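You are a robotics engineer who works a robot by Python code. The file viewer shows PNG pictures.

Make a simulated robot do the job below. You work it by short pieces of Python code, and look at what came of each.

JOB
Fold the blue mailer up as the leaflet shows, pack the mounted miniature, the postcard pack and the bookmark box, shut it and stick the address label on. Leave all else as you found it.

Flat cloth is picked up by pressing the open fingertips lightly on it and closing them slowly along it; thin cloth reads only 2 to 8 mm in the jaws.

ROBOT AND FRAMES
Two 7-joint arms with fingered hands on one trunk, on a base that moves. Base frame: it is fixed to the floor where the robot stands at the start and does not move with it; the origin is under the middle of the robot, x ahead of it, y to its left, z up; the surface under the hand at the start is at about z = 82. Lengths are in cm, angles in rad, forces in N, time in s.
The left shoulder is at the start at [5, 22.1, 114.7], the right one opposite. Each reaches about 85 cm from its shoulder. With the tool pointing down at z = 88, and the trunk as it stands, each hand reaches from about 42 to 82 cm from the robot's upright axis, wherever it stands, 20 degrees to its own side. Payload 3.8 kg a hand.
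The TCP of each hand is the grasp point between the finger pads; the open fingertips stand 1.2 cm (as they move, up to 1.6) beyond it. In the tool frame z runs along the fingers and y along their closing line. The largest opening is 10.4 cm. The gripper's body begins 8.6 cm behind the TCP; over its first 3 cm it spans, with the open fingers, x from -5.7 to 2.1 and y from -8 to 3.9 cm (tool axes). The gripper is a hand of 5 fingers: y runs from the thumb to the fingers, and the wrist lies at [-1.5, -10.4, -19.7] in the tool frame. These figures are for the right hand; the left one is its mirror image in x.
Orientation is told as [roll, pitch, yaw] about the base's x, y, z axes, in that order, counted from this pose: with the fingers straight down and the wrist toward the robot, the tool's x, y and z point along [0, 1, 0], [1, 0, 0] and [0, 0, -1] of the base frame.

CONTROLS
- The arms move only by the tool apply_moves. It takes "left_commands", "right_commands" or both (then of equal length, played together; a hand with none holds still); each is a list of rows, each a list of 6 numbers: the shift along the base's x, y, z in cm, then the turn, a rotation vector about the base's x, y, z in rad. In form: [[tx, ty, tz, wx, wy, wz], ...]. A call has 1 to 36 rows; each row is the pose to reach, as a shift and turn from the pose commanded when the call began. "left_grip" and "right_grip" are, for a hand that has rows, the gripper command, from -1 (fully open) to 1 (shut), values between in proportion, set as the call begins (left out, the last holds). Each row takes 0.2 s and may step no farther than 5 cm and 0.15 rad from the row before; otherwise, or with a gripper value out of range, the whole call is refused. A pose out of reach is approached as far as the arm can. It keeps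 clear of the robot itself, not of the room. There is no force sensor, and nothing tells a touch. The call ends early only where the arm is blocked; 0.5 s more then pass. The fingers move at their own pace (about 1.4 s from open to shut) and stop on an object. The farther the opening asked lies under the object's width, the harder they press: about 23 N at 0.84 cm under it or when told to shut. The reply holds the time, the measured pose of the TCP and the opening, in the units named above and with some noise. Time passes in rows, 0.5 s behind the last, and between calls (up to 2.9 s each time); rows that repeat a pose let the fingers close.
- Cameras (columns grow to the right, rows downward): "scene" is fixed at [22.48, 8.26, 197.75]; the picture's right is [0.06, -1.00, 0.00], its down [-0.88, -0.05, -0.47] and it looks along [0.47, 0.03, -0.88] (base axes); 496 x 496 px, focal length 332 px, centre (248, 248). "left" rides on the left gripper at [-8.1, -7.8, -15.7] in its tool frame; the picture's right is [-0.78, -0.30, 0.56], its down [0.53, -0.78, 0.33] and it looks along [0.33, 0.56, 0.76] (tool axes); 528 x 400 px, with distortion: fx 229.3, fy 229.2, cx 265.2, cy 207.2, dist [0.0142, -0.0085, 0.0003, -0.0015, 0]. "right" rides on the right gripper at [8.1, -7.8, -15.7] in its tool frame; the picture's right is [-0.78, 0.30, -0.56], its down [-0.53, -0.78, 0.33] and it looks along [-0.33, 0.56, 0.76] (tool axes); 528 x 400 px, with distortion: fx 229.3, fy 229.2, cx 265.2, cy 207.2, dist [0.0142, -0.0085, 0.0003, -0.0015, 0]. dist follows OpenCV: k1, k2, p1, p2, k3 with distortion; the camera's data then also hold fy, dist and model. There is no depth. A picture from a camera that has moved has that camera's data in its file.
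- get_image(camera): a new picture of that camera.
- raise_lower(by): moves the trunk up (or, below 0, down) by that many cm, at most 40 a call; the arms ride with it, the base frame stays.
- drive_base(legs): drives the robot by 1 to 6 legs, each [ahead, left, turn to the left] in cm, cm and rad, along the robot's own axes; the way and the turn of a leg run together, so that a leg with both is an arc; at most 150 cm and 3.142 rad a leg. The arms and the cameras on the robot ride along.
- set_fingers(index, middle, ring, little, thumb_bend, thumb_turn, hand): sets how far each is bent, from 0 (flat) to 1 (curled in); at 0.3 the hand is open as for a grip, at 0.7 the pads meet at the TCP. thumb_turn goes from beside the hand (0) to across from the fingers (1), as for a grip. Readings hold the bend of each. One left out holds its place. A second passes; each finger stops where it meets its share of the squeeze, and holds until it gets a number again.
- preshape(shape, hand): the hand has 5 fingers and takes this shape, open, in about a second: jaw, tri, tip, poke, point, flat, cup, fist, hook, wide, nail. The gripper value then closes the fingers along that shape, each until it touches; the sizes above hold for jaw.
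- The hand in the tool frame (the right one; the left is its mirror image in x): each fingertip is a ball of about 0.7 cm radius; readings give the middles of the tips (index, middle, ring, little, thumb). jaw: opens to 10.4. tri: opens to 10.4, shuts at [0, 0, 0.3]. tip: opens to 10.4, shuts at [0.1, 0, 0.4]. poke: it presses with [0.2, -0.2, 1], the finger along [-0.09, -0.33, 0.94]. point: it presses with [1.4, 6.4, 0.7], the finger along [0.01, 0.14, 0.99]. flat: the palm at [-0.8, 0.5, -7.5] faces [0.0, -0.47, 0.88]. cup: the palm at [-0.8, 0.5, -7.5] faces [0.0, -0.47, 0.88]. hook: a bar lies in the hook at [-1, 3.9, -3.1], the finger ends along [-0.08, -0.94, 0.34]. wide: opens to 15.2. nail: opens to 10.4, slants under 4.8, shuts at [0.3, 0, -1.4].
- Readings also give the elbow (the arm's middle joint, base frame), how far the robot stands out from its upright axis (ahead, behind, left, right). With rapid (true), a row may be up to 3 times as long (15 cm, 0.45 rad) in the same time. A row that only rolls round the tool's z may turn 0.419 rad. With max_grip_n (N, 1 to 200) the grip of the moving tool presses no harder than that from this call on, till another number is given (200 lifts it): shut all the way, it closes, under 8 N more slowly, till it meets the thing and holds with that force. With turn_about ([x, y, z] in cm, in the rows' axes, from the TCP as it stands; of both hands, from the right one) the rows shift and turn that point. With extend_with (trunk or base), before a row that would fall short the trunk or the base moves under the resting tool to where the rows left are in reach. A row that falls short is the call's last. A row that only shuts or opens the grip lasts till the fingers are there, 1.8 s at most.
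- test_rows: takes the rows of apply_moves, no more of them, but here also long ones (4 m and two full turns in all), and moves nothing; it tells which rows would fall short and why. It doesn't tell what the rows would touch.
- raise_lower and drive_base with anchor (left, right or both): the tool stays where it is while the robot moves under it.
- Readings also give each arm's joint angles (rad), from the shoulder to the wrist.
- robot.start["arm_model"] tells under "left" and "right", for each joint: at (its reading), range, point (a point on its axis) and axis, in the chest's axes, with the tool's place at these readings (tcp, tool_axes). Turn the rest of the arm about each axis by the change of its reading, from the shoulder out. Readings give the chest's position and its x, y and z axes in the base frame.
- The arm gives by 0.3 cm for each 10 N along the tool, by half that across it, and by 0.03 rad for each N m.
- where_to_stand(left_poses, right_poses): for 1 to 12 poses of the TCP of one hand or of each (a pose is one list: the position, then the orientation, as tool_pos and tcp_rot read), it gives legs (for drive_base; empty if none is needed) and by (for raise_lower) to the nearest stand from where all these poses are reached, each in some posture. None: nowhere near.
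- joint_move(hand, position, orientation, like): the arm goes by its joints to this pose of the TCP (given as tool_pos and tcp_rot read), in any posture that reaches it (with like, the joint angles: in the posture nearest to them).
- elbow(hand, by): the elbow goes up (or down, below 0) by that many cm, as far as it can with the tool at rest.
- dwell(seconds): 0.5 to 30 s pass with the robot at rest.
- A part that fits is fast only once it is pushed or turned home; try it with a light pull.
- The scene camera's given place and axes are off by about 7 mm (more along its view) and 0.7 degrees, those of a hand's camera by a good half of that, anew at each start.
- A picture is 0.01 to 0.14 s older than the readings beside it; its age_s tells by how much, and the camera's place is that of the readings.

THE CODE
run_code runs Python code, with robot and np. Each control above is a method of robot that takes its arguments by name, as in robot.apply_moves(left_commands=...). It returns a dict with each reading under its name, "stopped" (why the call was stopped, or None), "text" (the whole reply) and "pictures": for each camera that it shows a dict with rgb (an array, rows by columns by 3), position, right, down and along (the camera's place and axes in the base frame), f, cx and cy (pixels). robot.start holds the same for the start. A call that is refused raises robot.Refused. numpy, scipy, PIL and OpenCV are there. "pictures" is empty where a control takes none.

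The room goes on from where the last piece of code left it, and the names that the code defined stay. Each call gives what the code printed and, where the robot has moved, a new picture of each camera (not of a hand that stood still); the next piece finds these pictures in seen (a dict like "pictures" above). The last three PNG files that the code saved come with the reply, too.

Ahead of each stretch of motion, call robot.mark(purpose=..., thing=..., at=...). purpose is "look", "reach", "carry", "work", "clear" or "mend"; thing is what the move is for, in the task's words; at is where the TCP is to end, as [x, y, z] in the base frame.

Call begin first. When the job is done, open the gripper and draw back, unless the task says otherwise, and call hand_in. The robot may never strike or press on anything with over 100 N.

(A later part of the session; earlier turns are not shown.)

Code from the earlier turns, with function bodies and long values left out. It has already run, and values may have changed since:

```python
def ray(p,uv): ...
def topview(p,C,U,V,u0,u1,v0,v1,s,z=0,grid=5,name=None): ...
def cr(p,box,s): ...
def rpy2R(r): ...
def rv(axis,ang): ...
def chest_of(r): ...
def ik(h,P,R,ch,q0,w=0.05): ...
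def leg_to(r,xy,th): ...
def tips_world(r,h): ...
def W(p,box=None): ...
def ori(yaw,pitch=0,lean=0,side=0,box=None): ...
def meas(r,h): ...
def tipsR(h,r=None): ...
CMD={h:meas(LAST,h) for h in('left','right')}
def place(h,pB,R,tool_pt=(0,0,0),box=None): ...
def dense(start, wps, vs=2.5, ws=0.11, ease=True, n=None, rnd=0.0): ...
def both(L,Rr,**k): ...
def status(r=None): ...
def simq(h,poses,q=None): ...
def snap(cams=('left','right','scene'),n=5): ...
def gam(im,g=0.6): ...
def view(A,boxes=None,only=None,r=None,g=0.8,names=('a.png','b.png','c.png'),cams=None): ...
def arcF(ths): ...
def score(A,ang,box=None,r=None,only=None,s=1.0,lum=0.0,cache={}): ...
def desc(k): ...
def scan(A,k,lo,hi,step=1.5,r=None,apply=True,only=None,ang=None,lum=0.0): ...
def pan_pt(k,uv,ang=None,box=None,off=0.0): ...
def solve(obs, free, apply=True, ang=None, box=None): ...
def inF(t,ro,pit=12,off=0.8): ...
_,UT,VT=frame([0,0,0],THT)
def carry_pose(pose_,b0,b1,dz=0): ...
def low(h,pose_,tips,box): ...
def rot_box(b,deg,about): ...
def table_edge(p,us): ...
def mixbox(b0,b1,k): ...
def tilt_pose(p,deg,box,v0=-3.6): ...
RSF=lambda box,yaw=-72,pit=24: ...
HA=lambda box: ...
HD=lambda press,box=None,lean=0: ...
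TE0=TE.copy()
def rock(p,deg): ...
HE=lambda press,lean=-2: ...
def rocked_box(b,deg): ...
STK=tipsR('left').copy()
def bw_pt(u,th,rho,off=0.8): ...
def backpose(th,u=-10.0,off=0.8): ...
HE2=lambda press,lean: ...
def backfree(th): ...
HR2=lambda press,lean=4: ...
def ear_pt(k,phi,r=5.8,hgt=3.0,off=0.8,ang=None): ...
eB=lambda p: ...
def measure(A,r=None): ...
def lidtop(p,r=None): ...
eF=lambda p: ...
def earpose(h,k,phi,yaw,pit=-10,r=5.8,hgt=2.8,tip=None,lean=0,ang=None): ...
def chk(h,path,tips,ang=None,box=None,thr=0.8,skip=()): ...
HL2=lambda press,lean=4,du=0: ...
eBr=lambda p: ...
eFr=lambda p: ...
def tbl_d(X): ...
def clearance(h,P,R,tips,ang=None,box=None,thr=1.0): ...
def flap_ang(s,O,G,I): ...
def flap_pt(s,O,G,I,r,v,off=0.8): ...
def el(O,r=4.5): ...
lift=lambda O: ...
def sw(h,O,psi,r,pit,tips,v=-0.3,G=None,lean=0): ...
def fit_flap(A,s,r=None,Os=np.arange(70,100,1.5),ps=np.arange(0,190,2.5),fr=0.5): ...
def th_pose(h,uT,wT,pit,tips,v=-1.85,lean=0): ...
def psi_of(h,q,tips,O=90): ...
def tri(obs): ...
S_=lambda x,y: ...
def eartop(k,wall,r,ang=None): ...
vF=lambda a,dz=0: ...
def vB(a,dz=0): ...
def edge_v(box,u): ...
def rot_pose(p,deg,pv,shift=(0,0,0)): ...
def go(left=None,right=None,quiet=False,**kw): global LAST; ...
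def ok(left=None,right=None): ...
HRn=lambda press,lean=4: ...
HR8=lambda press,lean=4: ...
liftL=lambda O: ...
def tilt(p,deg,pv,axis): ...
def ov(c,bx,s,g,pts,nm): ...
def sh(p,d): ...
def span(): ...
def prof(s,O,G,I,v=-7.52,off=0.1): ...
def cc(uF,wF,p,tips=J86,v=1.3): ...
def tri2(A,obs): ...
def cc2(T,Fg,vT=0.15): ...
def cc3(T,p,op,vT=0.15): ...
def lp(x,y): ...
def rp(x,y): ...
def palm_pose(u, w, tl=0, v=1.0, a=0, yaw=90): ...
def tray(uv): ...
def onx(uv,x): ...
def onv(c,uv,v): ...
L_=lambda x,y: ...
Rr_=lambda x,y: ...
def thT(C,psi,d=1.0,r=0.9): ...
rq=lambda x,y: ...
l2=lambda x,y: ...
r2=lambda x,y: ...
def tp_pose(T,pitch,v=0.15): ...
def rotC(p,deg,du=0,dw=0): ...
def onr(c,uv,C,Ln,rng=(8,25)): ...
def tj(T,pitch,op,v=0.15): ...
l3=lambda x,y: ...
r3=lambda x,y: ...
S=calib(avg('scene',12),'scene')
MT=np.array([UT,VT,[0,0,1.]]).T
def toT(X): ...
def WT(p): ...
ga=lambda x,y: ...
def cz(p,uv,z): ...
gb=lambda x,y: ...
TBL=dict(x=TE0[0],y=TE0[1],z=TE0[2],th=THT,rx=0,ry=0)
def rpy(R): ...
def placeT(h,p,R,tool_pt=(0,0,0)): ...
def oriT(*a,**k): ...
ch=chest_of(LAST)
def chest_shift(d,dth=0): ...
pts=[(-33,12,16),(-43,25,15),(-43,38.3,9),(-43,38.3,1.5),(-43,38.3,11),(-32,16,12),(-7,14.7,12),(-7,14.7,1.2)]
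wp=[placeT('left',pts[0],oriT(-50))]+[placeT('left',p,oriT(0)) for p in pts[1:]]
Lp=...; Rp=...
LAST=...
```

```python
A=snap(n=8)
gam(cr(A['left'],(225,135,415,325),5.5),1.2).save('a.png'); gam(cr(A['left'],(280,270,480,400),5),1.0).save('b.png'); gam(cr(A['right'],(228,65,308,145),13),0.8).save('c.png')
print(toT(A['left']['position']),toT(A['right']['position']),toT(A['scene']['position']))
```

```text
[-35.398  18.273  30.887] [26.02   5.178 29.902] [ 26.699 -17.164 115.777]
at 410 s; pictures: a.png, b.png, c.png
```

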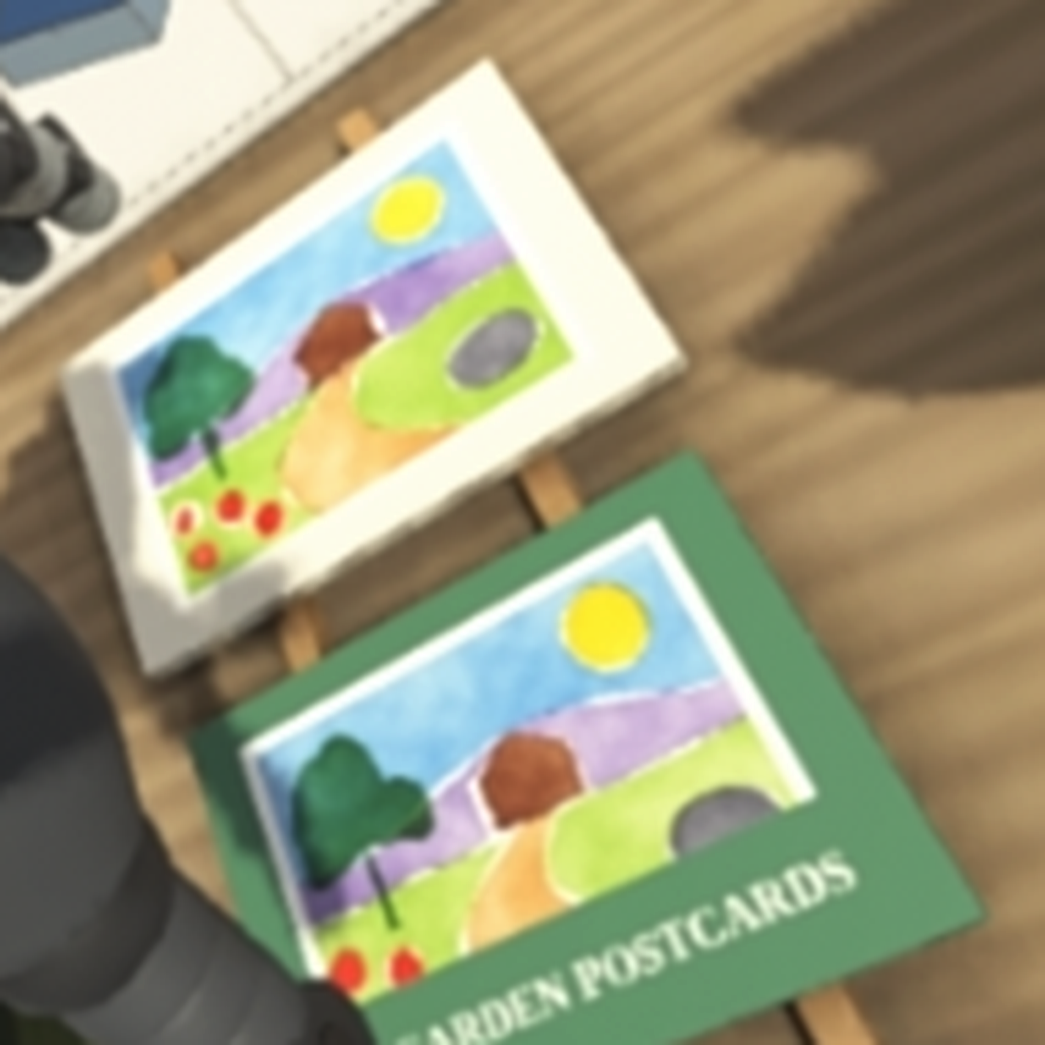

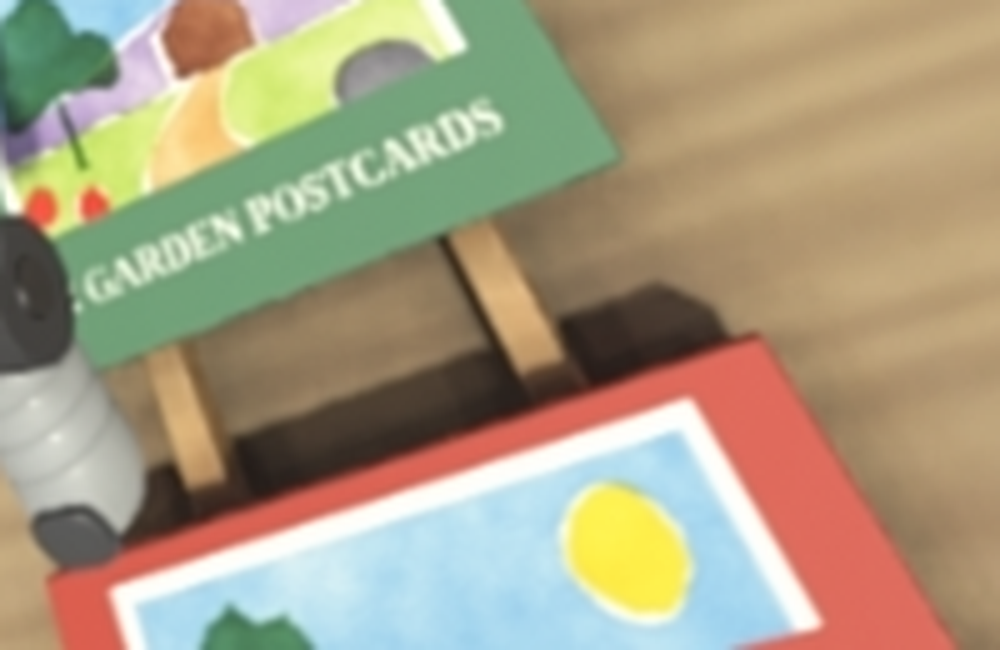

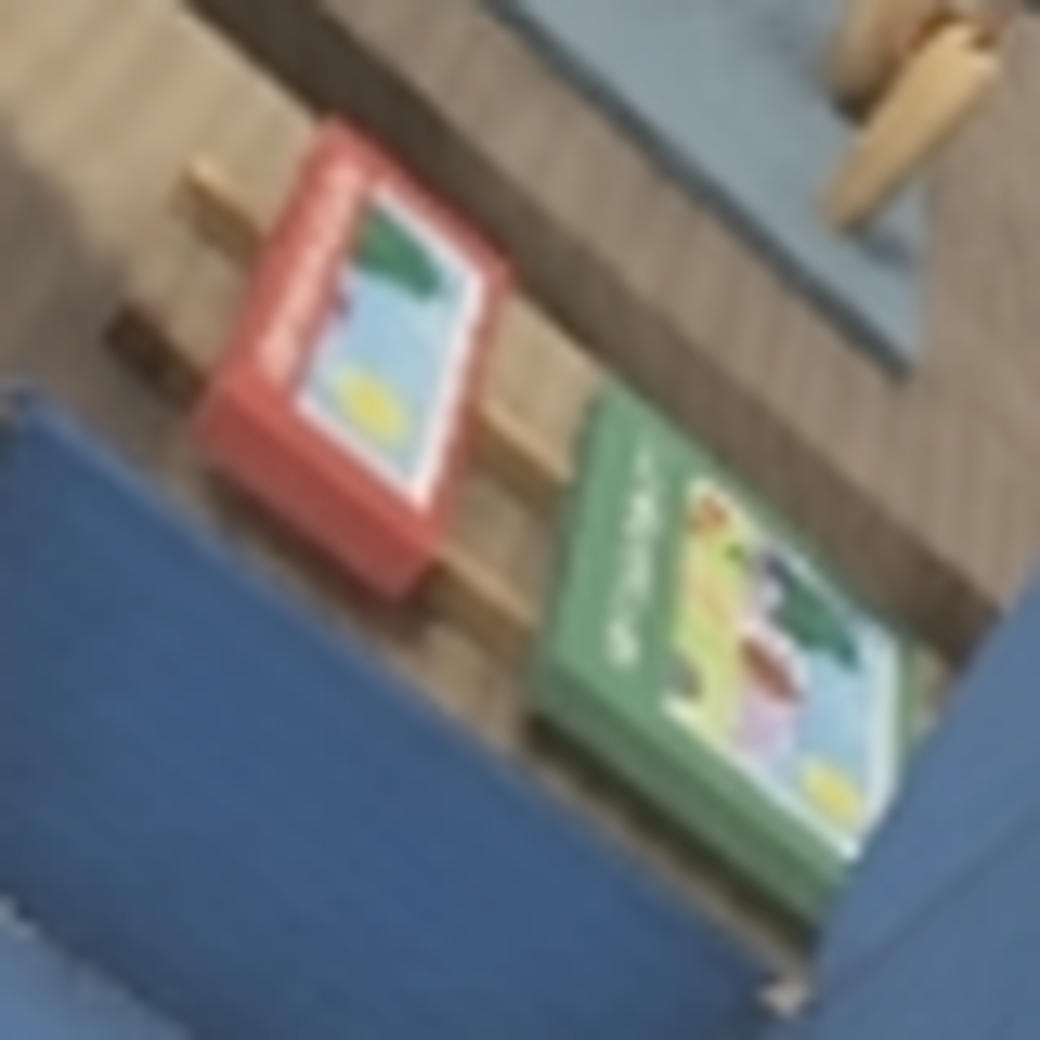

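```python
la=lambda x,y:(225+x/5.5-.5,135+y/5.5-.5); lb=lambda x,y:(280+x/5-.5,270+y/5-.5); rc=lambda x,y:(228+x/13-.5,65+y/13-.5)
B_=dict(A); B_['scene']=S
def T3(obs,Bd=None):
    X,e=tri2(Bd or B_,obs); return toT(X).round(2).tolist(),e
print('mini FL',T3({'left':la(146,668),'scene':ga(412,272)}))
print('mini FR',T3({'left':la(687,360),'scene':ga(720,417)}))
print('mini BR',T3({'left':la(487,57),'scene':ga(858,236)}))
print('mini BL',T3({'left':la(60,370),'scene':ga(560,99)}))
print('mini sun',T3({'left':la(407,210),'scene':ga(744,247)}),'stone',T3({'left':la(493,348),'scene':ga(682,333)}))
print('post FR',T3({'left':la(984,912),'right':rc(548,650)}),'BR',T3({'left':la(693,450),'scene':ga(668,438)}),'BL',T3({'left':la(188,735),'scene':ga(396,310)}))
print('post sun',T3({'left':la(606,627),'right':rc(830,790),'scene':ga(562,455)}),'pic BR',T3({'left':la(656,518),'right':rc(853,855)}))
print('book BR',T3({'left':lb(760,335),'right':rc(432,545)}),'BL',T3({'left':lb(48,578),'right':rc(510,270)}),'sun',T3({'left':lb(627,550),'right':rc(372,408),'scene':ga(377,695)}))
print('batten end',T3({'left':la(352,113),'scene':ga(802,176)}),T3({'left':la(160,257),'scene':ga(663,120)}))
def onu(c,uv,u):
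    o=toT(A[c]['position']); d=MT.T@ray(A[c],uv)[0]; return (o+d*(u-o[0])/d[0]).round(2).tolist()
print('book right face',[onu('right',rc(*q),-36.4) for q in [(222,378),(195,430),(432,545),(398,600)]])
print('post right face',[onu('right',rc(*q),-37) for q in [(548,650),(527,700)]])
print('batten',[onu('right',rc(*q),-40) for q in [(500,585),(470,640)]])
```

```text
mini FL ([-51.19, 31.8, 4.67], [0.01, 0.01])
mini FR ([-35.95, 32.99, 1.77], [0.1, 0.1])
mini BR ([-35.92, 44.48, 1.92], [0.05, 0.05])
mini BL ([-52.99, 44.59, 1.8], [0.07, 0.07])
mini sun ([-40.05, 41.24, 2.28], [0.02, 0.02]) stone ([-39.81, 35.83, 2.28], [0.03, 0.03])
post FR ([-36.94, 19.71, 2.58], [0.2, 0.2]) BR ([-36.9, 30.54, 2.66], [0.13, 0.13]) BL ([-50.91, 29.93, 4.12], [0.06, 0.06])
post sun ([-40.54, 27.64, 2.74], [0.08, 0.13, 0.05]) pic BR ([-38.42, 28.79, 2.88], [0.51, 0.51])
book BR ([-36.53, 16.31, 2.93], [0.19, 0.19]) BL ([-52.18, 16.41, 2.88], [0.12, 0.12]) sun ([-40.44, 14.1, 2.78], [0.09, 0.08, 0.02])
batten end ([-40.24, 46.23, 1.68], [0.04, 0.04]) ([-47.94, 45.87, 1.89], [0.04, 0.04])
book right face [[-36.4, 10.77, 2.95], [-36.4, 10.91, 1.72], [-36.4, 16.1, 3.01], [-36.4, 16.24, 1.59]]
post right face [[-37.0, 19.51, 2.57], [-37.0, 19.86, 1.38]]
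batten [[-40.0, 18.44, 1.74], [-40.0, 18.69, 0.29]]
at 410 s; pictures: none, as the robot has not moved
```

```python
L=A['left']
for z in (2.0,2.25):
    print(z,'mini',[cz(L,la(*q),z)[:2].tolist() for q in [(140,660),(687,359),(487,57),(60,370)]],'front bottom',cz(L,la(686,373),z-0.6)[:2],cz(L,la(150,678),z-.6)[:2])
print('post',[cz(L,la(*q),2.7)[:2].tolist() for q in [(984,912),(693,450),(188,735)]],cz(L,lb(100,370),2.7))
print('book',[cz(L,lb(*q),2.95)[:2].tolist() for q in [(760,335),(48,578)]])
print('leaflet foot',cz(L,la(0,330),0),cz(L,la(440,0),0), T3({'left':(83,69),'scene':(154,106)}))
topview(L,TE0,UT,VT,-58,-30,14,52,26,z=2.2,grid=2,name='a.png')
```

```text
2.0 mini [[-52.92, 33.5], [-35.92, 32.78], [-35.94, 44.47], [-52.8, 44.35]] front bottom [-36.13  32.77] [-53.13  33.15]
2.25 mini [[-52.77, 33.37], [-35.92, 32.66], [-35.94, 44.25], [-52.65, 44.13]] front bottom [-36.13  32.65] [-52.98  33.03]
post [[-36.89, 19.9], [-36.89, 30.38], [-51.71, 30.48]] [-49.35  19.84   2.7 ]
book [[-36.49, 16.49], [-52.1, 16.54]]
leaflet foot [-56.04  49.59   0.  ] [-36.23  49.53   0.  ] ([-58.41, 64.46, 26.31], [0.11, 0.11])
at 410 s; pictures: a.png
```

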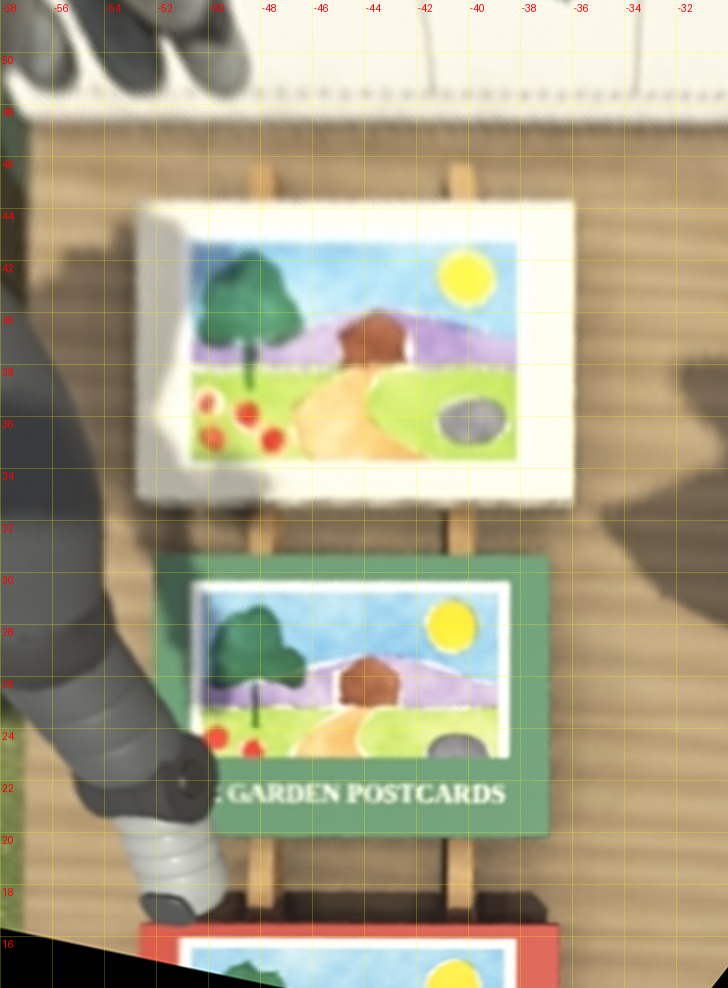

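```python
def gw(op): return float(np.clip(1-2*op/15.2,-1,1))
def tipsT(h,r=None): return toT(tips_world(r or LAST,h)).round(2).tolist()
pre=placeT('left',(-43.6,38.6,4.6),oriT(0))
path=dense(CMD['left'],[placeT('left',(-43.6,36.5,9),oriT(0)),pre+(1.5,)],vs=3)
if ok(path,None):
    robot.mark(purpose='reach',thing='mounted miniature',at=WT([-43.6,38.6,1.7]).round(1).tolist())
    r=go(path,None,left_grip=gw(12.5),quiet=True); print(toT(meas(r,'left')[0]).round(2),r['left_grip_width'],r['left_fingertips'],tipsT('left'),r['left_joint angles'])
    A=snap(('left',)); L=A['left']
    gam(cr(L,(0,0,528,400),2),1.1).save('a.png'); topview(L,TE0,UT,VT,-58,-30,22,52,30,z=2.15,grid=2,name='b.png')
```

```text
[-43.64  38.65   4.64] 12.5 [[-0.52, 6.83, -0.45], [1.15, 7.01, -0.3], [2.72, 6.99, -0.63], [4.27, 6.74, -2.63], [-0.03, -6.95, -0.45]] [[-43.13, 45.48, 5.09], [-44.8, 45.66, 4.94], [-46.37, 45.64, 5.27], [-47.92, 45.39, 7.27], [-43.61, 31.7, 5.08]] [1.016, 0.67, -0.426, 1.044, 0.71, -1.136, 0.096]
at 412 s; pictures: scene, left, a.png, b.png
```

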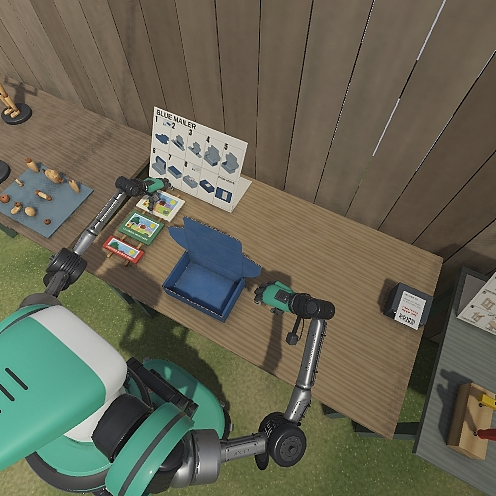

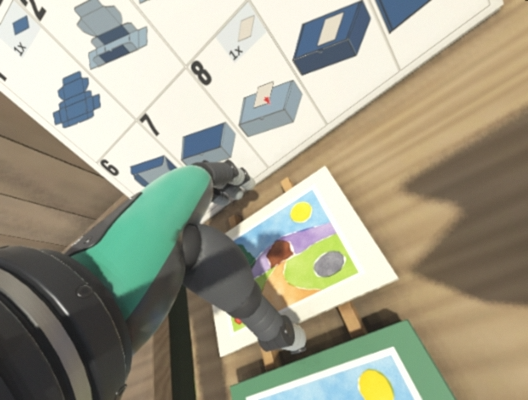

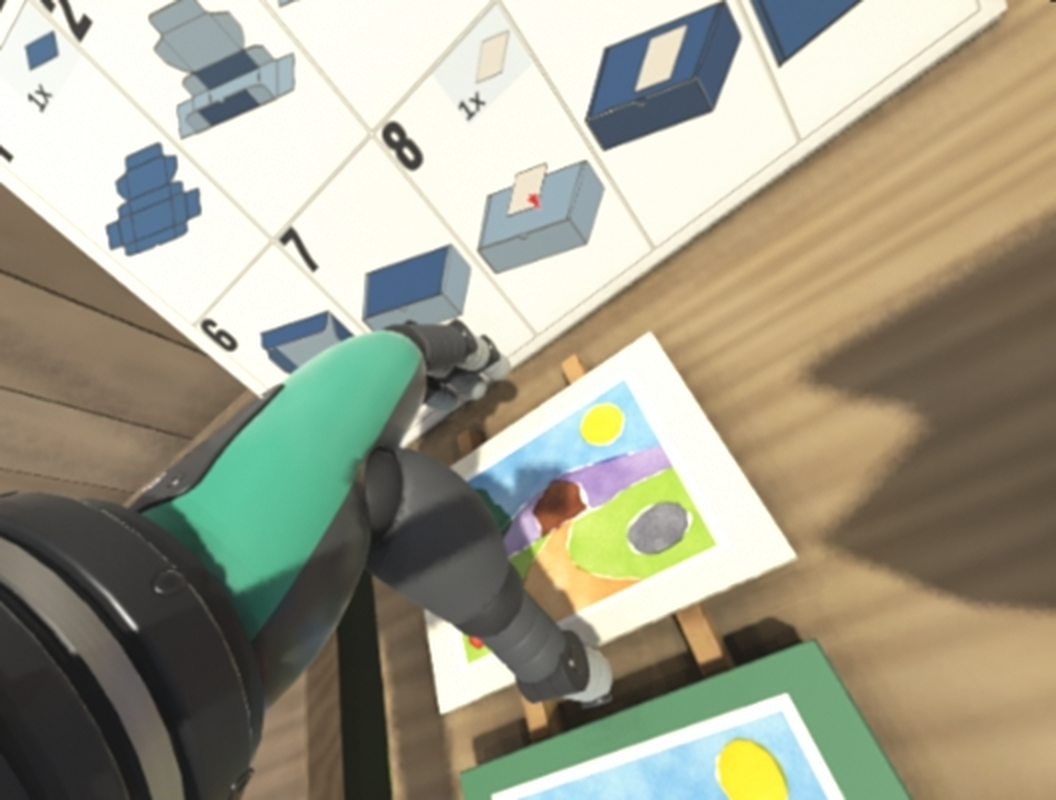

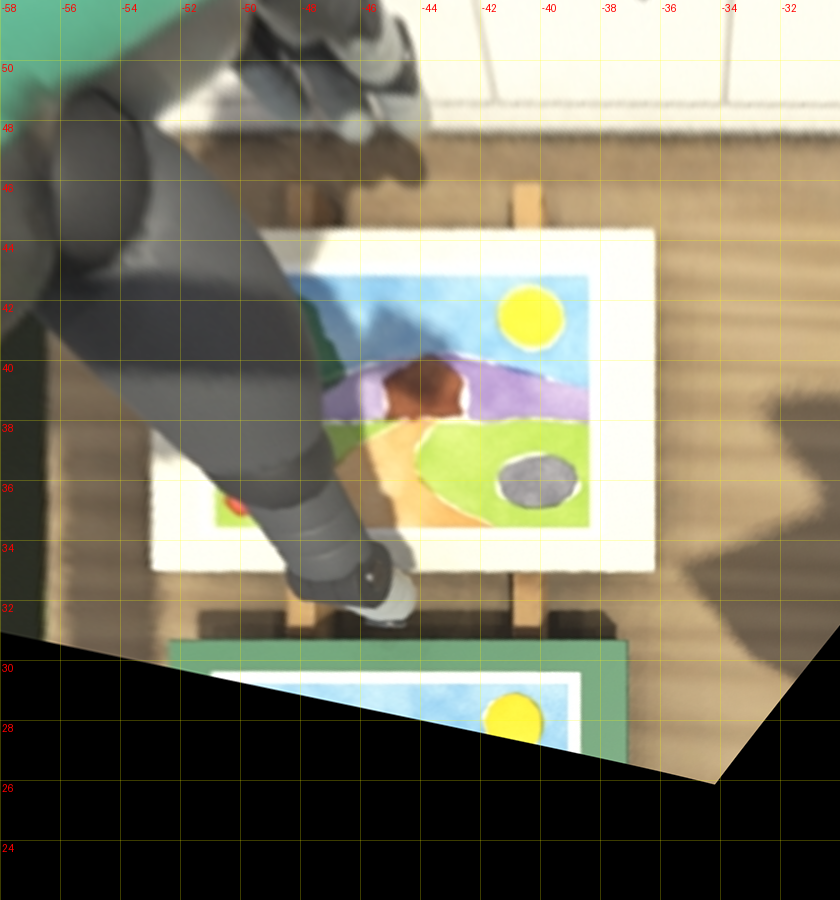

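```python
import inspect
A=snap()
for c,nm in zip(('left','right','scene'),('a.png','b.png','c.png')):
    p=A[c];H,Wd=p['rgb'].shape[:2]
    gam(cr(p,[0,0,Wd,H],2),0.8).save(nm)
status()
print(toT(W([0,0,0])))
```

```text
left tcpB [-35.19  24.45   4.54] err [-0.04  0.05  0.04] [ 0.001 -0.001  0.001] w 12.5 wide q [1.016, 0.67, -0.426, 1.044, 0.71, -1.136, 0.096] elb [-38. -18.  20.]
   tipsB [[-34.58, 31.27, 4.99], [-36.25, 31.47, 4.84], [-37.82, 31.47, 5.17], [-39.37, 31.24, 7.17], [-35.24, 17.5, 4.98]]
   tips [[-0.52, 6.83, -0.45], [1.15, 7.01, -0.3], [2.72, 6.99, -0.63], [4.27, 6.74, -2.63], [-0.03, -6.95, -0.45]] [0.25, 0.24, 0.23, 0.16, 0.0, 0.99]
right tcpB [24.26 -0.45 15.94] err [ 0.    0.02 -0.01] [0. 0. 0.] w 3.3 jaw q [1.056, 0.817, -0.578, 1.494, 1.862, -1.604, -1.07] elb [ 42. -31.  22.]
   tipsB [[21.77, -0.78, 16.03], [21.98, 0.89, 15.96], [22.18, 2.61, 16.44], [22.4, 4.0, 17.64], [26.66, -0.73, 15.19]]
   tips [[0.59, 2.4, 0.42], [-1.09, 2.36, 0.48], [-2.82, 2.44, 0.02], [-4.23, 2.63, -1.17], [0.02, -2.52, 0.22]] [0.57, 0.57, 0.57, 0.57, 0.57, 1.0]
t 412.1 stopped None chest [23.41, 48.02, 115.22]
[-8.131 14.68   0.1  ]
at 412 s; pictures: a.png, b.png, c.png
```

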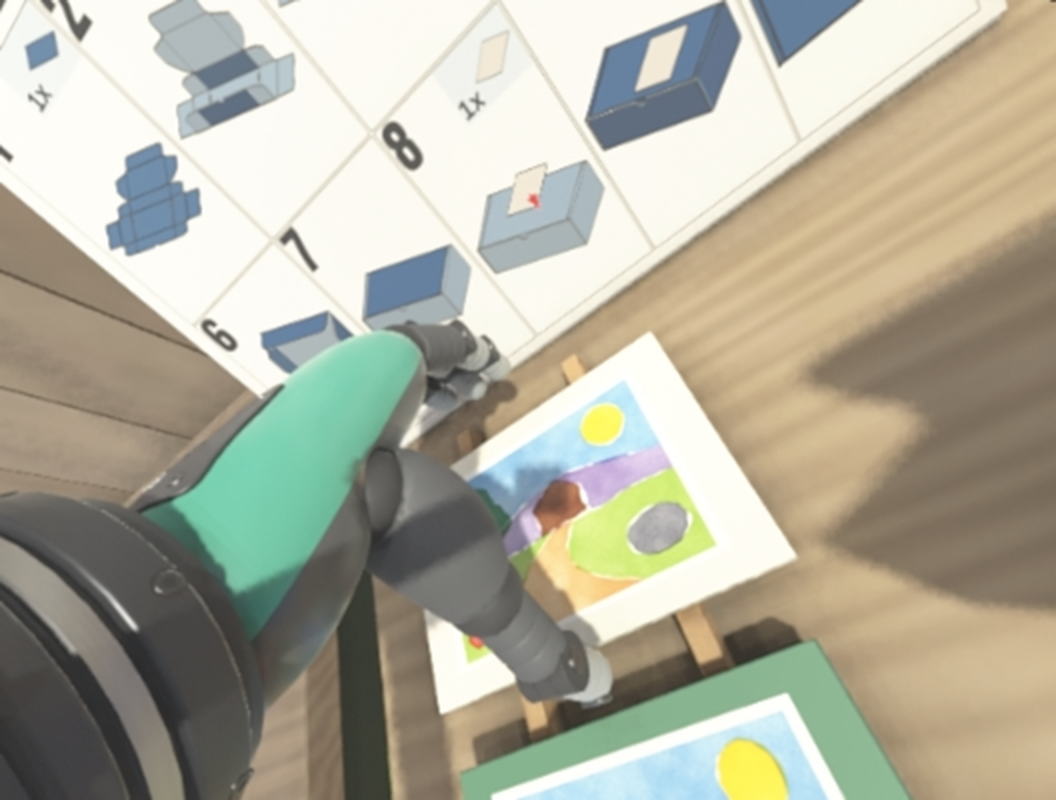

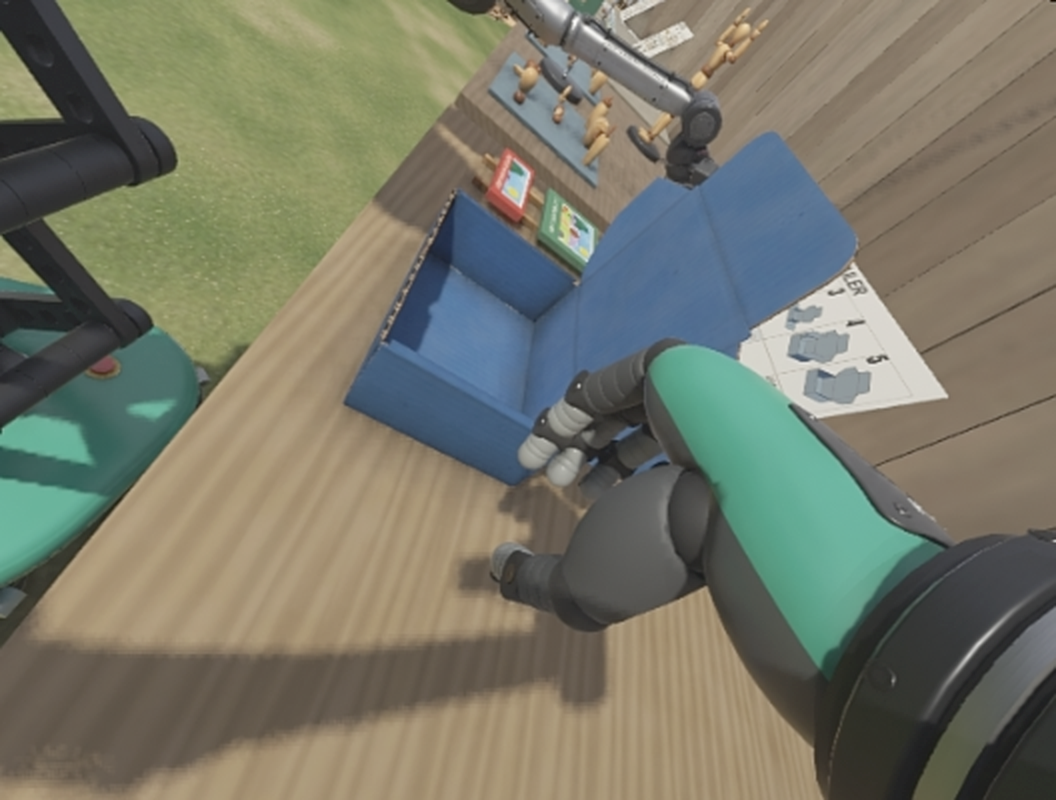

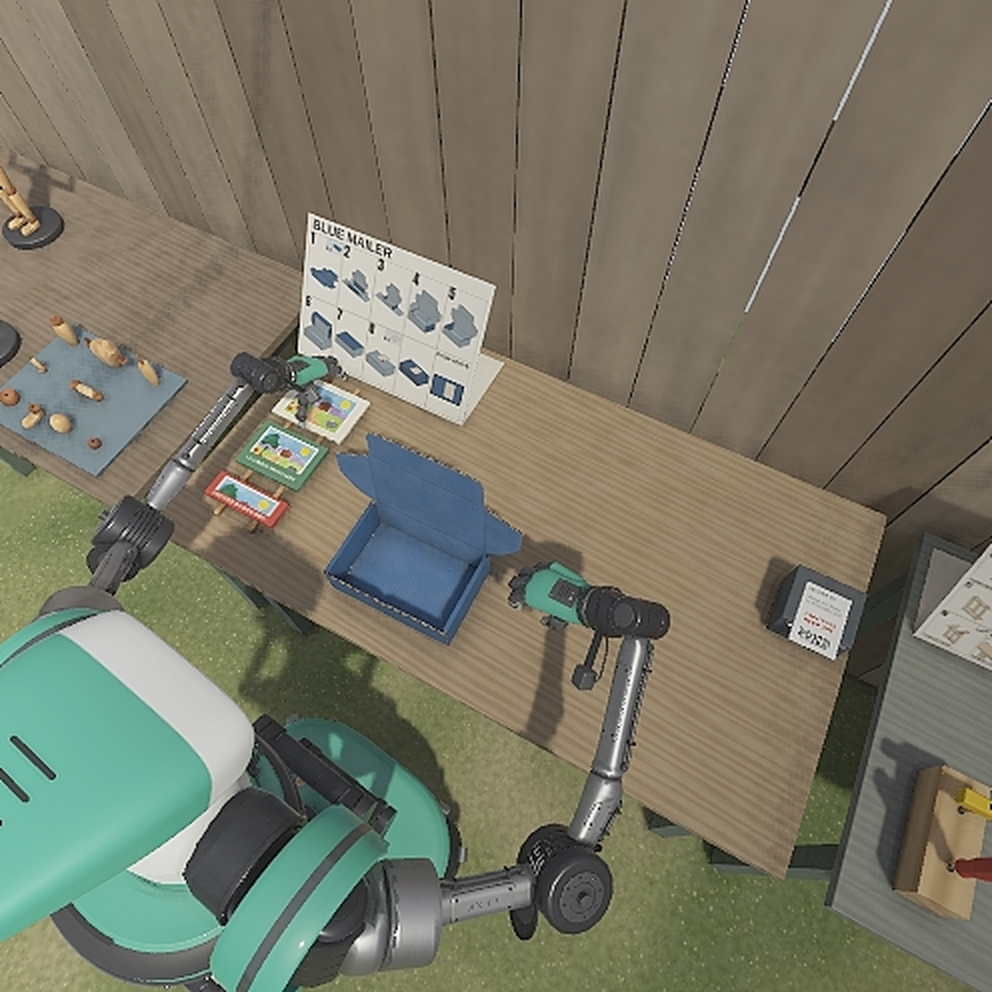

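```python
R0=oriT(0)
tg=placeT('left',(-43.7,38.75,1.6),R0)
robot.mark(purpose='reach',thing='mounted miniature',at=tg[0].tolist())
pl=dense(CMD['left'],[tg],vs=1.0)
print(len(pl))
r=go(left=pl,quiet=True)
print(toT(meas(r,'left')[0]).round(2),tipsT('left'),r['left_grip_width'])
if not r['stopped']:
    r=go(left=[tg]*4,quiet=True,left_grip=gw(10.0),max_grip_n=10)
    print(toT(meas(r,'left')[0]).round(2),tipsT('left'),r['left_grip_width'],r['left_bend'])
    print(r['text'])
A=snap()
gam(cr(A['left'],[150,120,450,400],3.5),0.8).save('a.png')
```

```text
5
[-43.66  38.95   1.69] [[-40.37, 44.96, 2.14], [-41.82, 45.81, 1.99], [-43.26, 46.44, 2.31], [-44.78, 46.86, 4.31], [-46.5, 32.61, 2.13]] 12.5
[-43.83  38.84   1.88] [[-40.71, 44.41, 1.9], [-42.19, 45.07, 1.73], [-43.75, 45.75, 2.17], [-45.43, 45.78, 3.85], [-46.5, 33.17, 1.81]] 10.97 [0.25, 0.28, 0.28, 0.31, 0.38, 0.97]
time_s: 414.8
left_tool_pos: [102.61, 49.48, 83.74]
left_tcp_rot: [-0.002, -0.011, -0.426]
left_grip_width: 10.97
left_shape: wide
left_bend: [0.25, 0.28, 0.28, 0.31, 0.38, 0.97]
left_fingertips: [[-0.54, 6.36, 0.04], [1.08, 6.34, 0.22], [2.78, 6.33, -0.22], [4.33, 5.68, -1.9], [0.09, -6.27, 0.0]]
left_joint angles: [0.99, 0.649, -0.426, 0.995, 0.705, -1.061, 0.077]
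left_elbow: [63.49, 69.03, 100.74]
right_tool_pos: [55.66, 4.93, 97.92]
right_tcp_rot: [-0.003, -0.211, 1.052]
right_grip_width: 3.3
right_shape: jaw
right_bend: [0.57, 0.57, 0.57, 0.57, 0.57, 1.0]
right_fingertips: [[0.59, 2.4, 0.42], [-1.09, 2.36, 0.48], [-2.82, 2.44, 0.02], [-4.23, 2.63, -1.17], [0.02, -2.52, 0.22]]
right_joint angles: [1.056, 0.817, -0.578, 1.494, 1.862, -1.604, -1.07]
right_elbow: [20.25, 0.58, 103.63]
left joints allow a turn about the tool's z of: [0.524, -1.222]
trunk travel left (down, up): [-22.4, 23.2]
robot x, y, heading: [22.15, 48.49, -0.551]
stands out: [75.9, 36.1, 48.8, 49.9]
chest position: [23.22, 48.14, 115.17]
chest axes: [[0.8454, -0.515, -0.1413], [0.5203, 0.854, 0.0002], [0.1206, -0.0737, 0.99]]
at 415 s; pictures: scene, left, a.png
```

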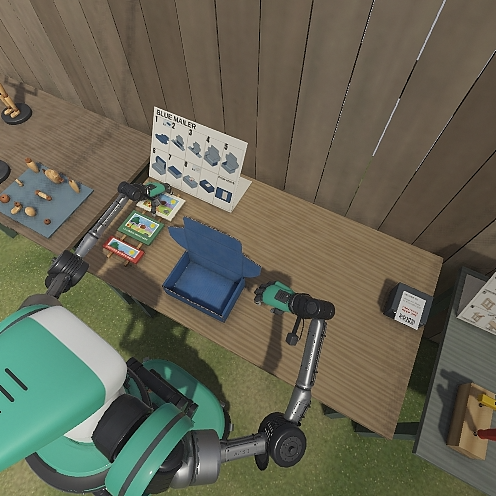

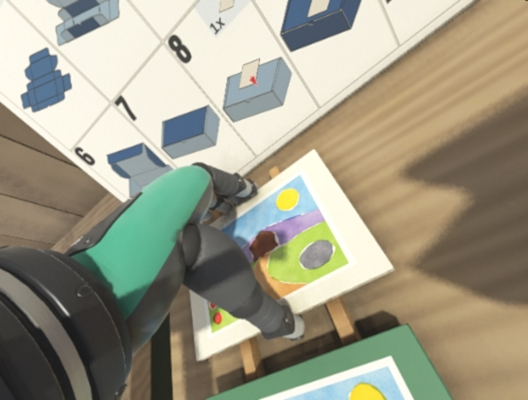

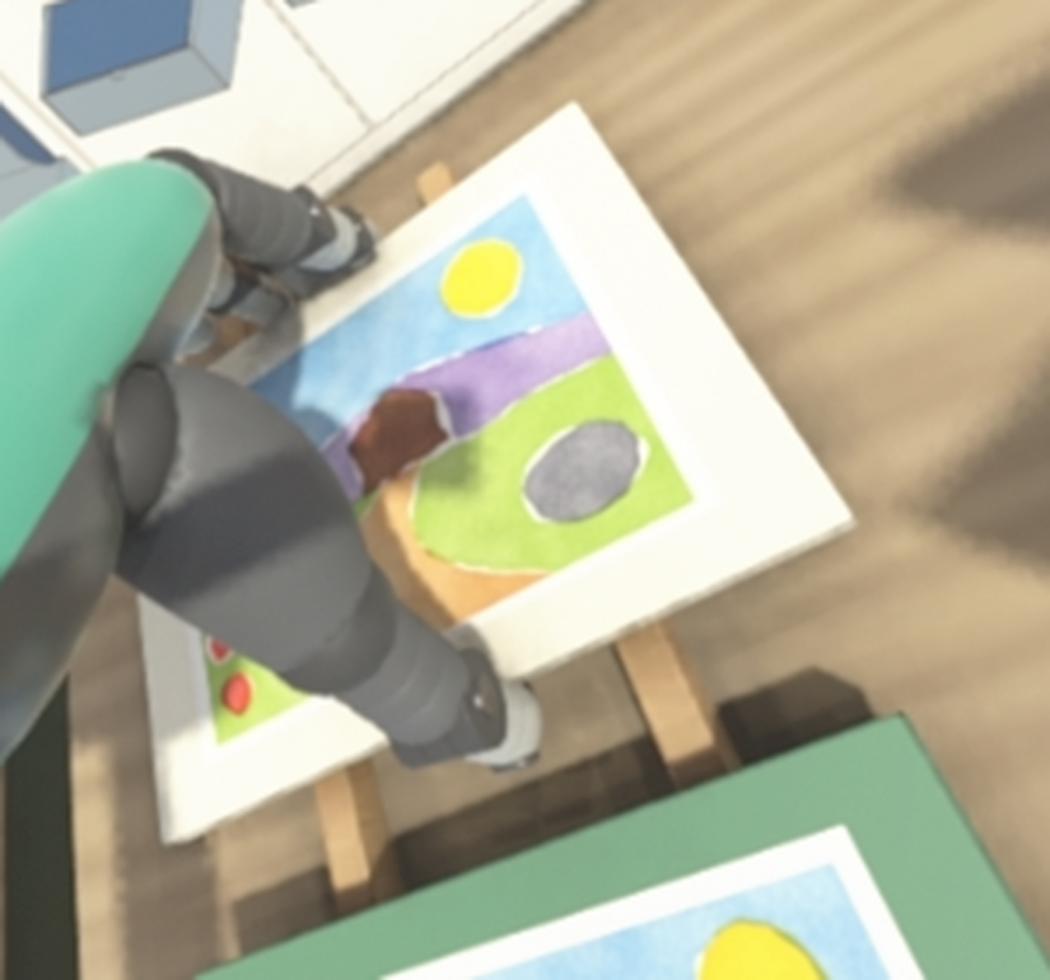

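```python
R0=np.array([[0,1,0],[1,0,0],[0,0,-1.]])
print(toT(meas(LAST,'left')[0]).round(2),tipsT('left'))
status()
A=snap()
p=A['left']
for nm,uv in {'BR':(150+574/3.5,120+103/3.5),'FR':(150+853/3.5,120+516/3.5),'FL':(150+166/3.5,120+838/3.5)}.items():
    print(nm,cz(p,np.array(uv)-.5,2.15))
```

```text
[-43.83  38.84   1.88] [[-43.29, 45.2, 1.91], [-44.91, 45.19, 1.72], [-46.61, 45.17, 2.16], [-48.16, 44.5, 3.83], [-43.92, 32.57, 1.81]]
left tcpB [-35.37  24.64   1.78] err [-0.13  0.1   0.28] [ 0.011 -0.002 -0.   ] w 10.97 wide q [0.99, 0.649, -0.426, 0.995, 0.705, -1.061, 0.077] elb [-38. -19.  19.]
   tipsB [[-34.74, 31.0, 1.81], [-36.36, 31.0, 1.62], [-38.06, 31.01, 2.06], [-39.63, 30.36, 3.73], [-35.54, 18.38, 1.71]]
   tips [[-0.54, 6.36, 0.04], [1.08, 6.34, 0.22], [2.78, 6.33, -0.22], [4.33, 5.68, -1.9], [0.09, -6.27, 0.0]] [0.25, 0.28, 0.28, 0.31, 0.38, 0.97]
right tcpB [24.26 -0.52 15.96] err [ 0.01 -0.04  0.01] [0. 0. 0.] w 3.3 jaw q [1.056, 0.817, -0.578, 1.494, 1.862, -1.604, -1.07] elb [ 42. -31.  22.]
   tipsB [[21.78, -0.84, 16.05], [21.99, 0.83, 15.98], [22.19, 2.54, 16.46], [22.4, 3.93, 17.66], [26.67, -0.79, 15.21]]
   tips [[0.59, 2.4, 0.42], [-1.09, 2.36, 0.48], [-2.82, 2.44, 0.02], [-4.23, 2.63, -1.17], [0.02, -2.52, 0.22]] [0.57, 0.57, 0.57, 0.57, 0.57, 1.0]
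t 414.8 stopped None chest [23.22, 48.14, 115.17]
BR [-36.19  44.48   2.15]
FR [-36.07  33.39   2.15]
FL [-52.65  33.36   2.15]
at 415 s; pictures: none, as the robot has not moved
```

```python
RT0=oriT(0); RB0=ori(0)
def carry_path(p0,vb=0.0,ub=0.0):
    return [placeT('left',(p0[0]+0.5,p0[1]-1.0,7.5),RT0)+(2.5,), placeT('left',(-40,20,11),RT0)+(3.5,),placeT('left',(-32,13.8,11.3),RT0)+(3.5,),place('left',(-4,-0.8,11.3),RB0)+(3.5,),place('left',(ub,vb-0.1,9.8),RB0)+(2,)]
wp=carry_path((-43.7,38.75))
pl=dense(CMD['left'],wp+[place('left',(0,0,1.2),RB0)])
print(len(pl),ok(left=pl))
tg=placeT('left',(-43.7,38.75,4.2),RT0)
robot.mark(purpose='carry',thing='mounted miniature',at=place('left',(0,0,1.2),RB0)[0].tolist())
r=go(left=dense(CMD['left'],[tg],vs=1.0),quiet=True)
print(toT(meas(r,'left')[0]).round(2),tipsT('left'),r['left_grip_width'],r['left_bend'])
A=snap()
gam(cr(A['left'],[150,120,450,400],3.5),0.8).save('a.png')
```

```text
24 True
[-43.74  38.8    4.38] [[-43.09, 44.4, 3.97], [-44.83, 44.52, 4.0], [-46.51, 44.55, 4.35], [-48.05, 44.37, 6.28], [-43.77, 33.2, 4.1]] 9.71 [0.32, 0.32, 0.32, 0.33, 0.33, 0.98]
at 416 s; pictures: scene, left, a.png
```

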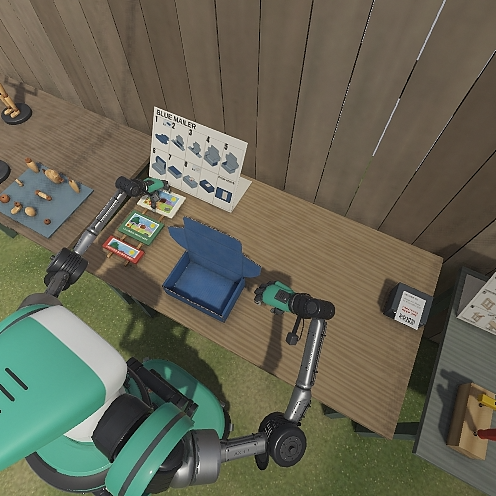

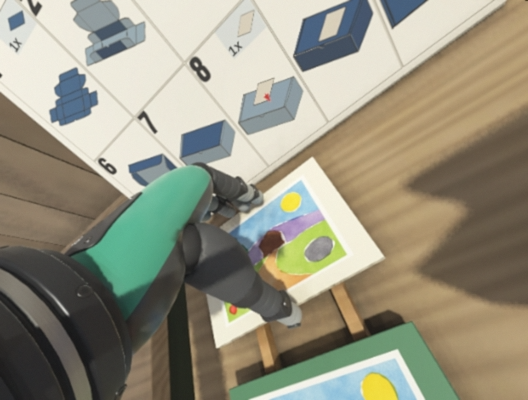

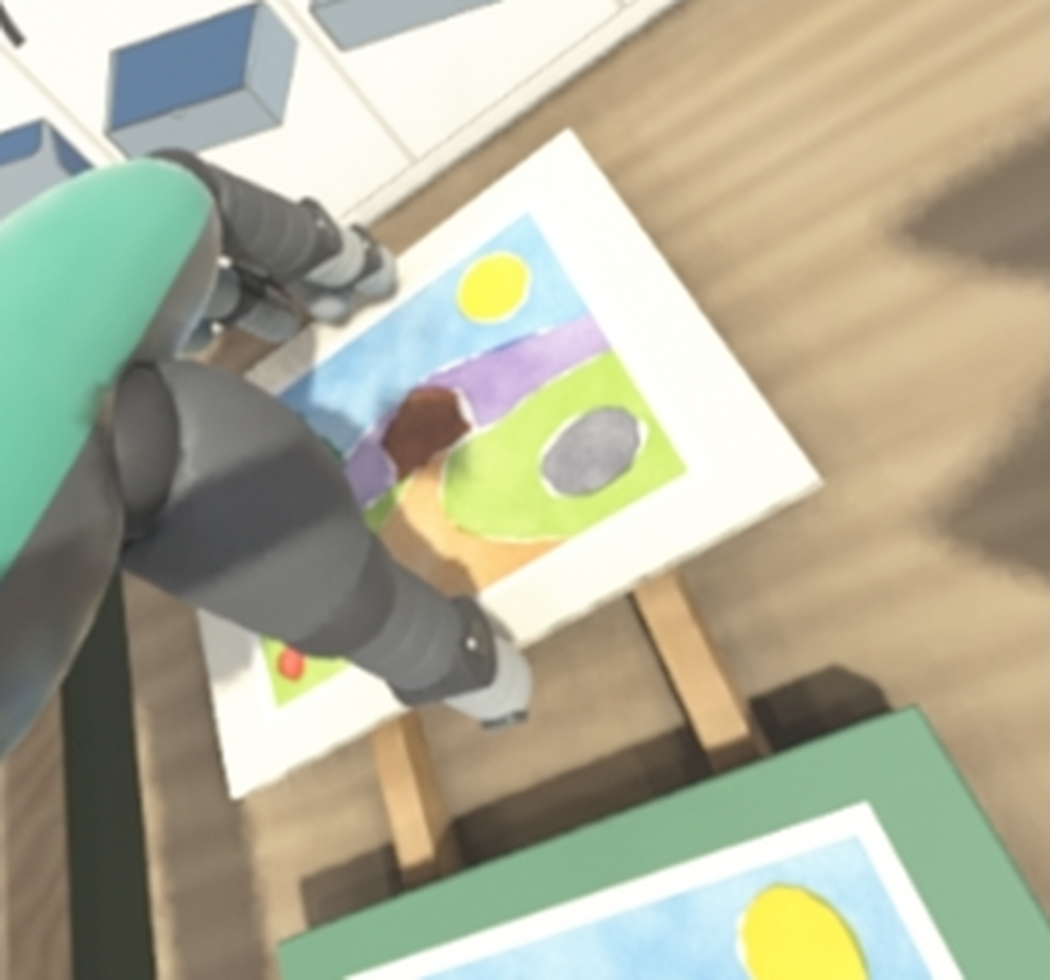

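```python
def cam_at(h,P,R,p):
    # camera dict of hand h moved to tool pose P,R (from picture p taken at the LAST pose)
    P0,R0_=meas(LAST,h); D=R@R0_.T; q=dict(p); q['position']=P+D@(np.array(p['position'])-P0)
    for k in('right','down','along'): q[k]=D@np.array(p[k])
    return q
p3=A['left']
p1=cam_at('left',W([-35.19,24.45,4.54]),oriT(0),p3)
p2=cam_at('left',np.array([102.61,49.48,83.74]),rpy2R([-0.002,-0.011,-0.426]),p3)
o1={'BR':(651,332),'FR':(797,555),'FL':(441,713),'PC':(815,642)}
o2={'BR':(574,103),'FR':(853,516),'FL':(166,838),'PC':(905,713)}
o3={'BR':(569,128),'FR':(822,482),'FL':(231,797),'PC':(918,705)}
for k in o1:
    z=2.7 if k=='PC' else 2.15
    a=np.array(o1[k])/2-.5; b=np.array(o2[k])/3.5+[150,120]-.5; c=np.array(o3[k])/3.5+[150,120]-.5
    X,res=tri2({'2':p2,'3':p3},{'2':b,'3':c})
    print(k,cz(p1,a,z),cz(p2,b,z),cz(p3,c,z),toT(X).round(2),res)
print(STK)
topview(p3,TE0,UT,VT,-56,-32,26,50,40,z=2.15,grid=1,name='a.png')
```

```text
BR [-36.11  44.13   2.15] [-36.26  44.49   2.15] [-36.73  45.95   2.15] [-37.06  56.74 -11.05] [0.5, 0.5]
FR [-36.08  32.99   2.15] [-36.11  33.39   2.15] [-36.21  34.58   2.15] [-35.41  27.73  33.81] [0.09, 0.09]
FL [-52.66  33.     2.15] [-52.66  33.31   2.15] [-52.86  33.92   2.15] [-53.13  33.68   1.79] [0.3, 0.3]
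PC [-37.01  30.55   2.7 ] [-36.99  30.62   2.7 ] [-36.86  30.6    2.7 ] [-36.27  30.63  11.75] [0.02, 0.02]
[[ 1.14  9.63 -2.51]
 [-0.98 -0.7  -5.9 ]
 [-2.48 -0.98 -6.18]
 [-3.7  -1.03 -6.71]
 [ 1.78  3.02 -2.72]]
at 416 s; pictures: a.png
```

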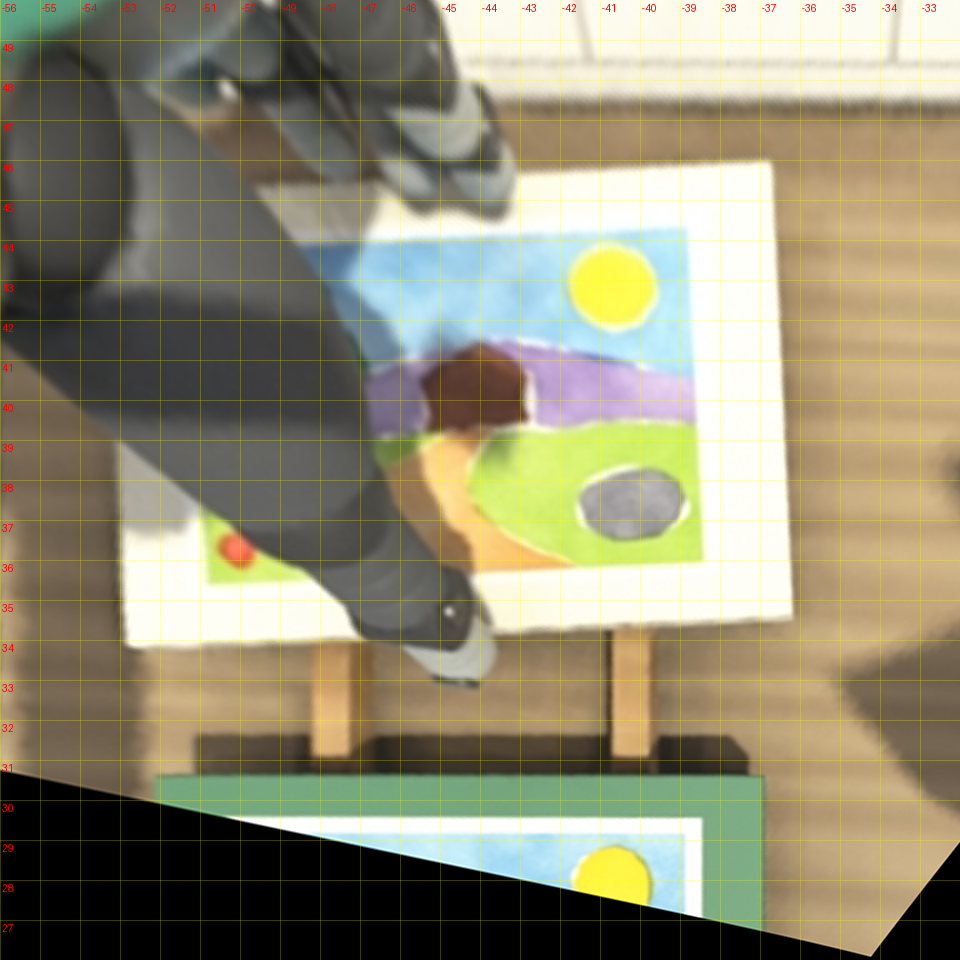

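```python
Rm=oriT(2.3)
tg=placeT('left',(-43.8,39.93,1.0),Rm)
robot.mark(purpose='mend',thing='mounted miniature',at=tg[0].tolist())
pl=[placeT('left',(-43.75,39.2,4.2),oriT(0.8)),placeT('left',(-43.8,39.7,4.1),oriT(1.8)),placeT('left',(-43.8,39.93,3.8),Rm),placeT('left',(-43.8,39.93,3.0),Rm),placeT('left',(-43.8,39.93,2.0),Rm),placeT('left',(-43.8,39.93,1.3),Rm),tg]
r=go(left=pl,quiet=True,left_grip=gw(12.7),max_grip_n=7)
print(toT(meas(r,'left')[0]).round(2),tipsT('left'),r['left_grip_width'],r['left_bend'])
e=toT(meas(r,'left')[0])-toT(tg[0])
A=snap(('left',))
topview(A['left'],TE0,UT,VT,-56,-32,26,50,40,z=2.15,grid=1,name='b.png')
if not r['stopped'] and abs(e[2])<0.25:
    r=go(left=[tg]*4,quiet=True,left_grip=gw(10.3),max_grip_n=7)
    print(toT(meas(r,'left')[0]).round(2),tipsT('left'),r['left_grip_width'],r['left_bend'],r['left_fingertips'])
A=snap()
gam(cr(A['left'],[150,120,450,400],3.5),0.8).save('a.png')
topview(A['left'],TE0,UT,VT,-56,-32,26,50,40,z=2.15,grid=1,name='c.png')
```

```text
[-43.78  39.95   1.24] [[-43.34, 47.02, 1.38], [-45.16, 46.99, 1.55], [-46.8, 46.99, 1.91], [-48.3, 46.64, 3.99], [-43.58, 32.85, 1.72]] 12.16 [0.21, 0.24, 0.22, 0.17, 0.0, 1.0]
[-43.78  39.97   1.2 ] [[-43.41, 46.49, 1.38], [-45.12, 46.33, 1.11], [-46.82, 46.16, 1.35], [-48.28, 45.52, 3.18], [-43.63, 33.75, 1.25]] 11.57 [0.27, 0.28, 0.28, 0.31, 0.38, 0.97] [[-0.6, 6.5, -0.16], [1.12, 6.4, 0.1], [2.82, 6.29, -0.14], [4.3, 5.71, -1.98], [0.07, -6.23, -0.07]]
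at 420 s; pictures: scene, left, b.png, a.png, c.png
```

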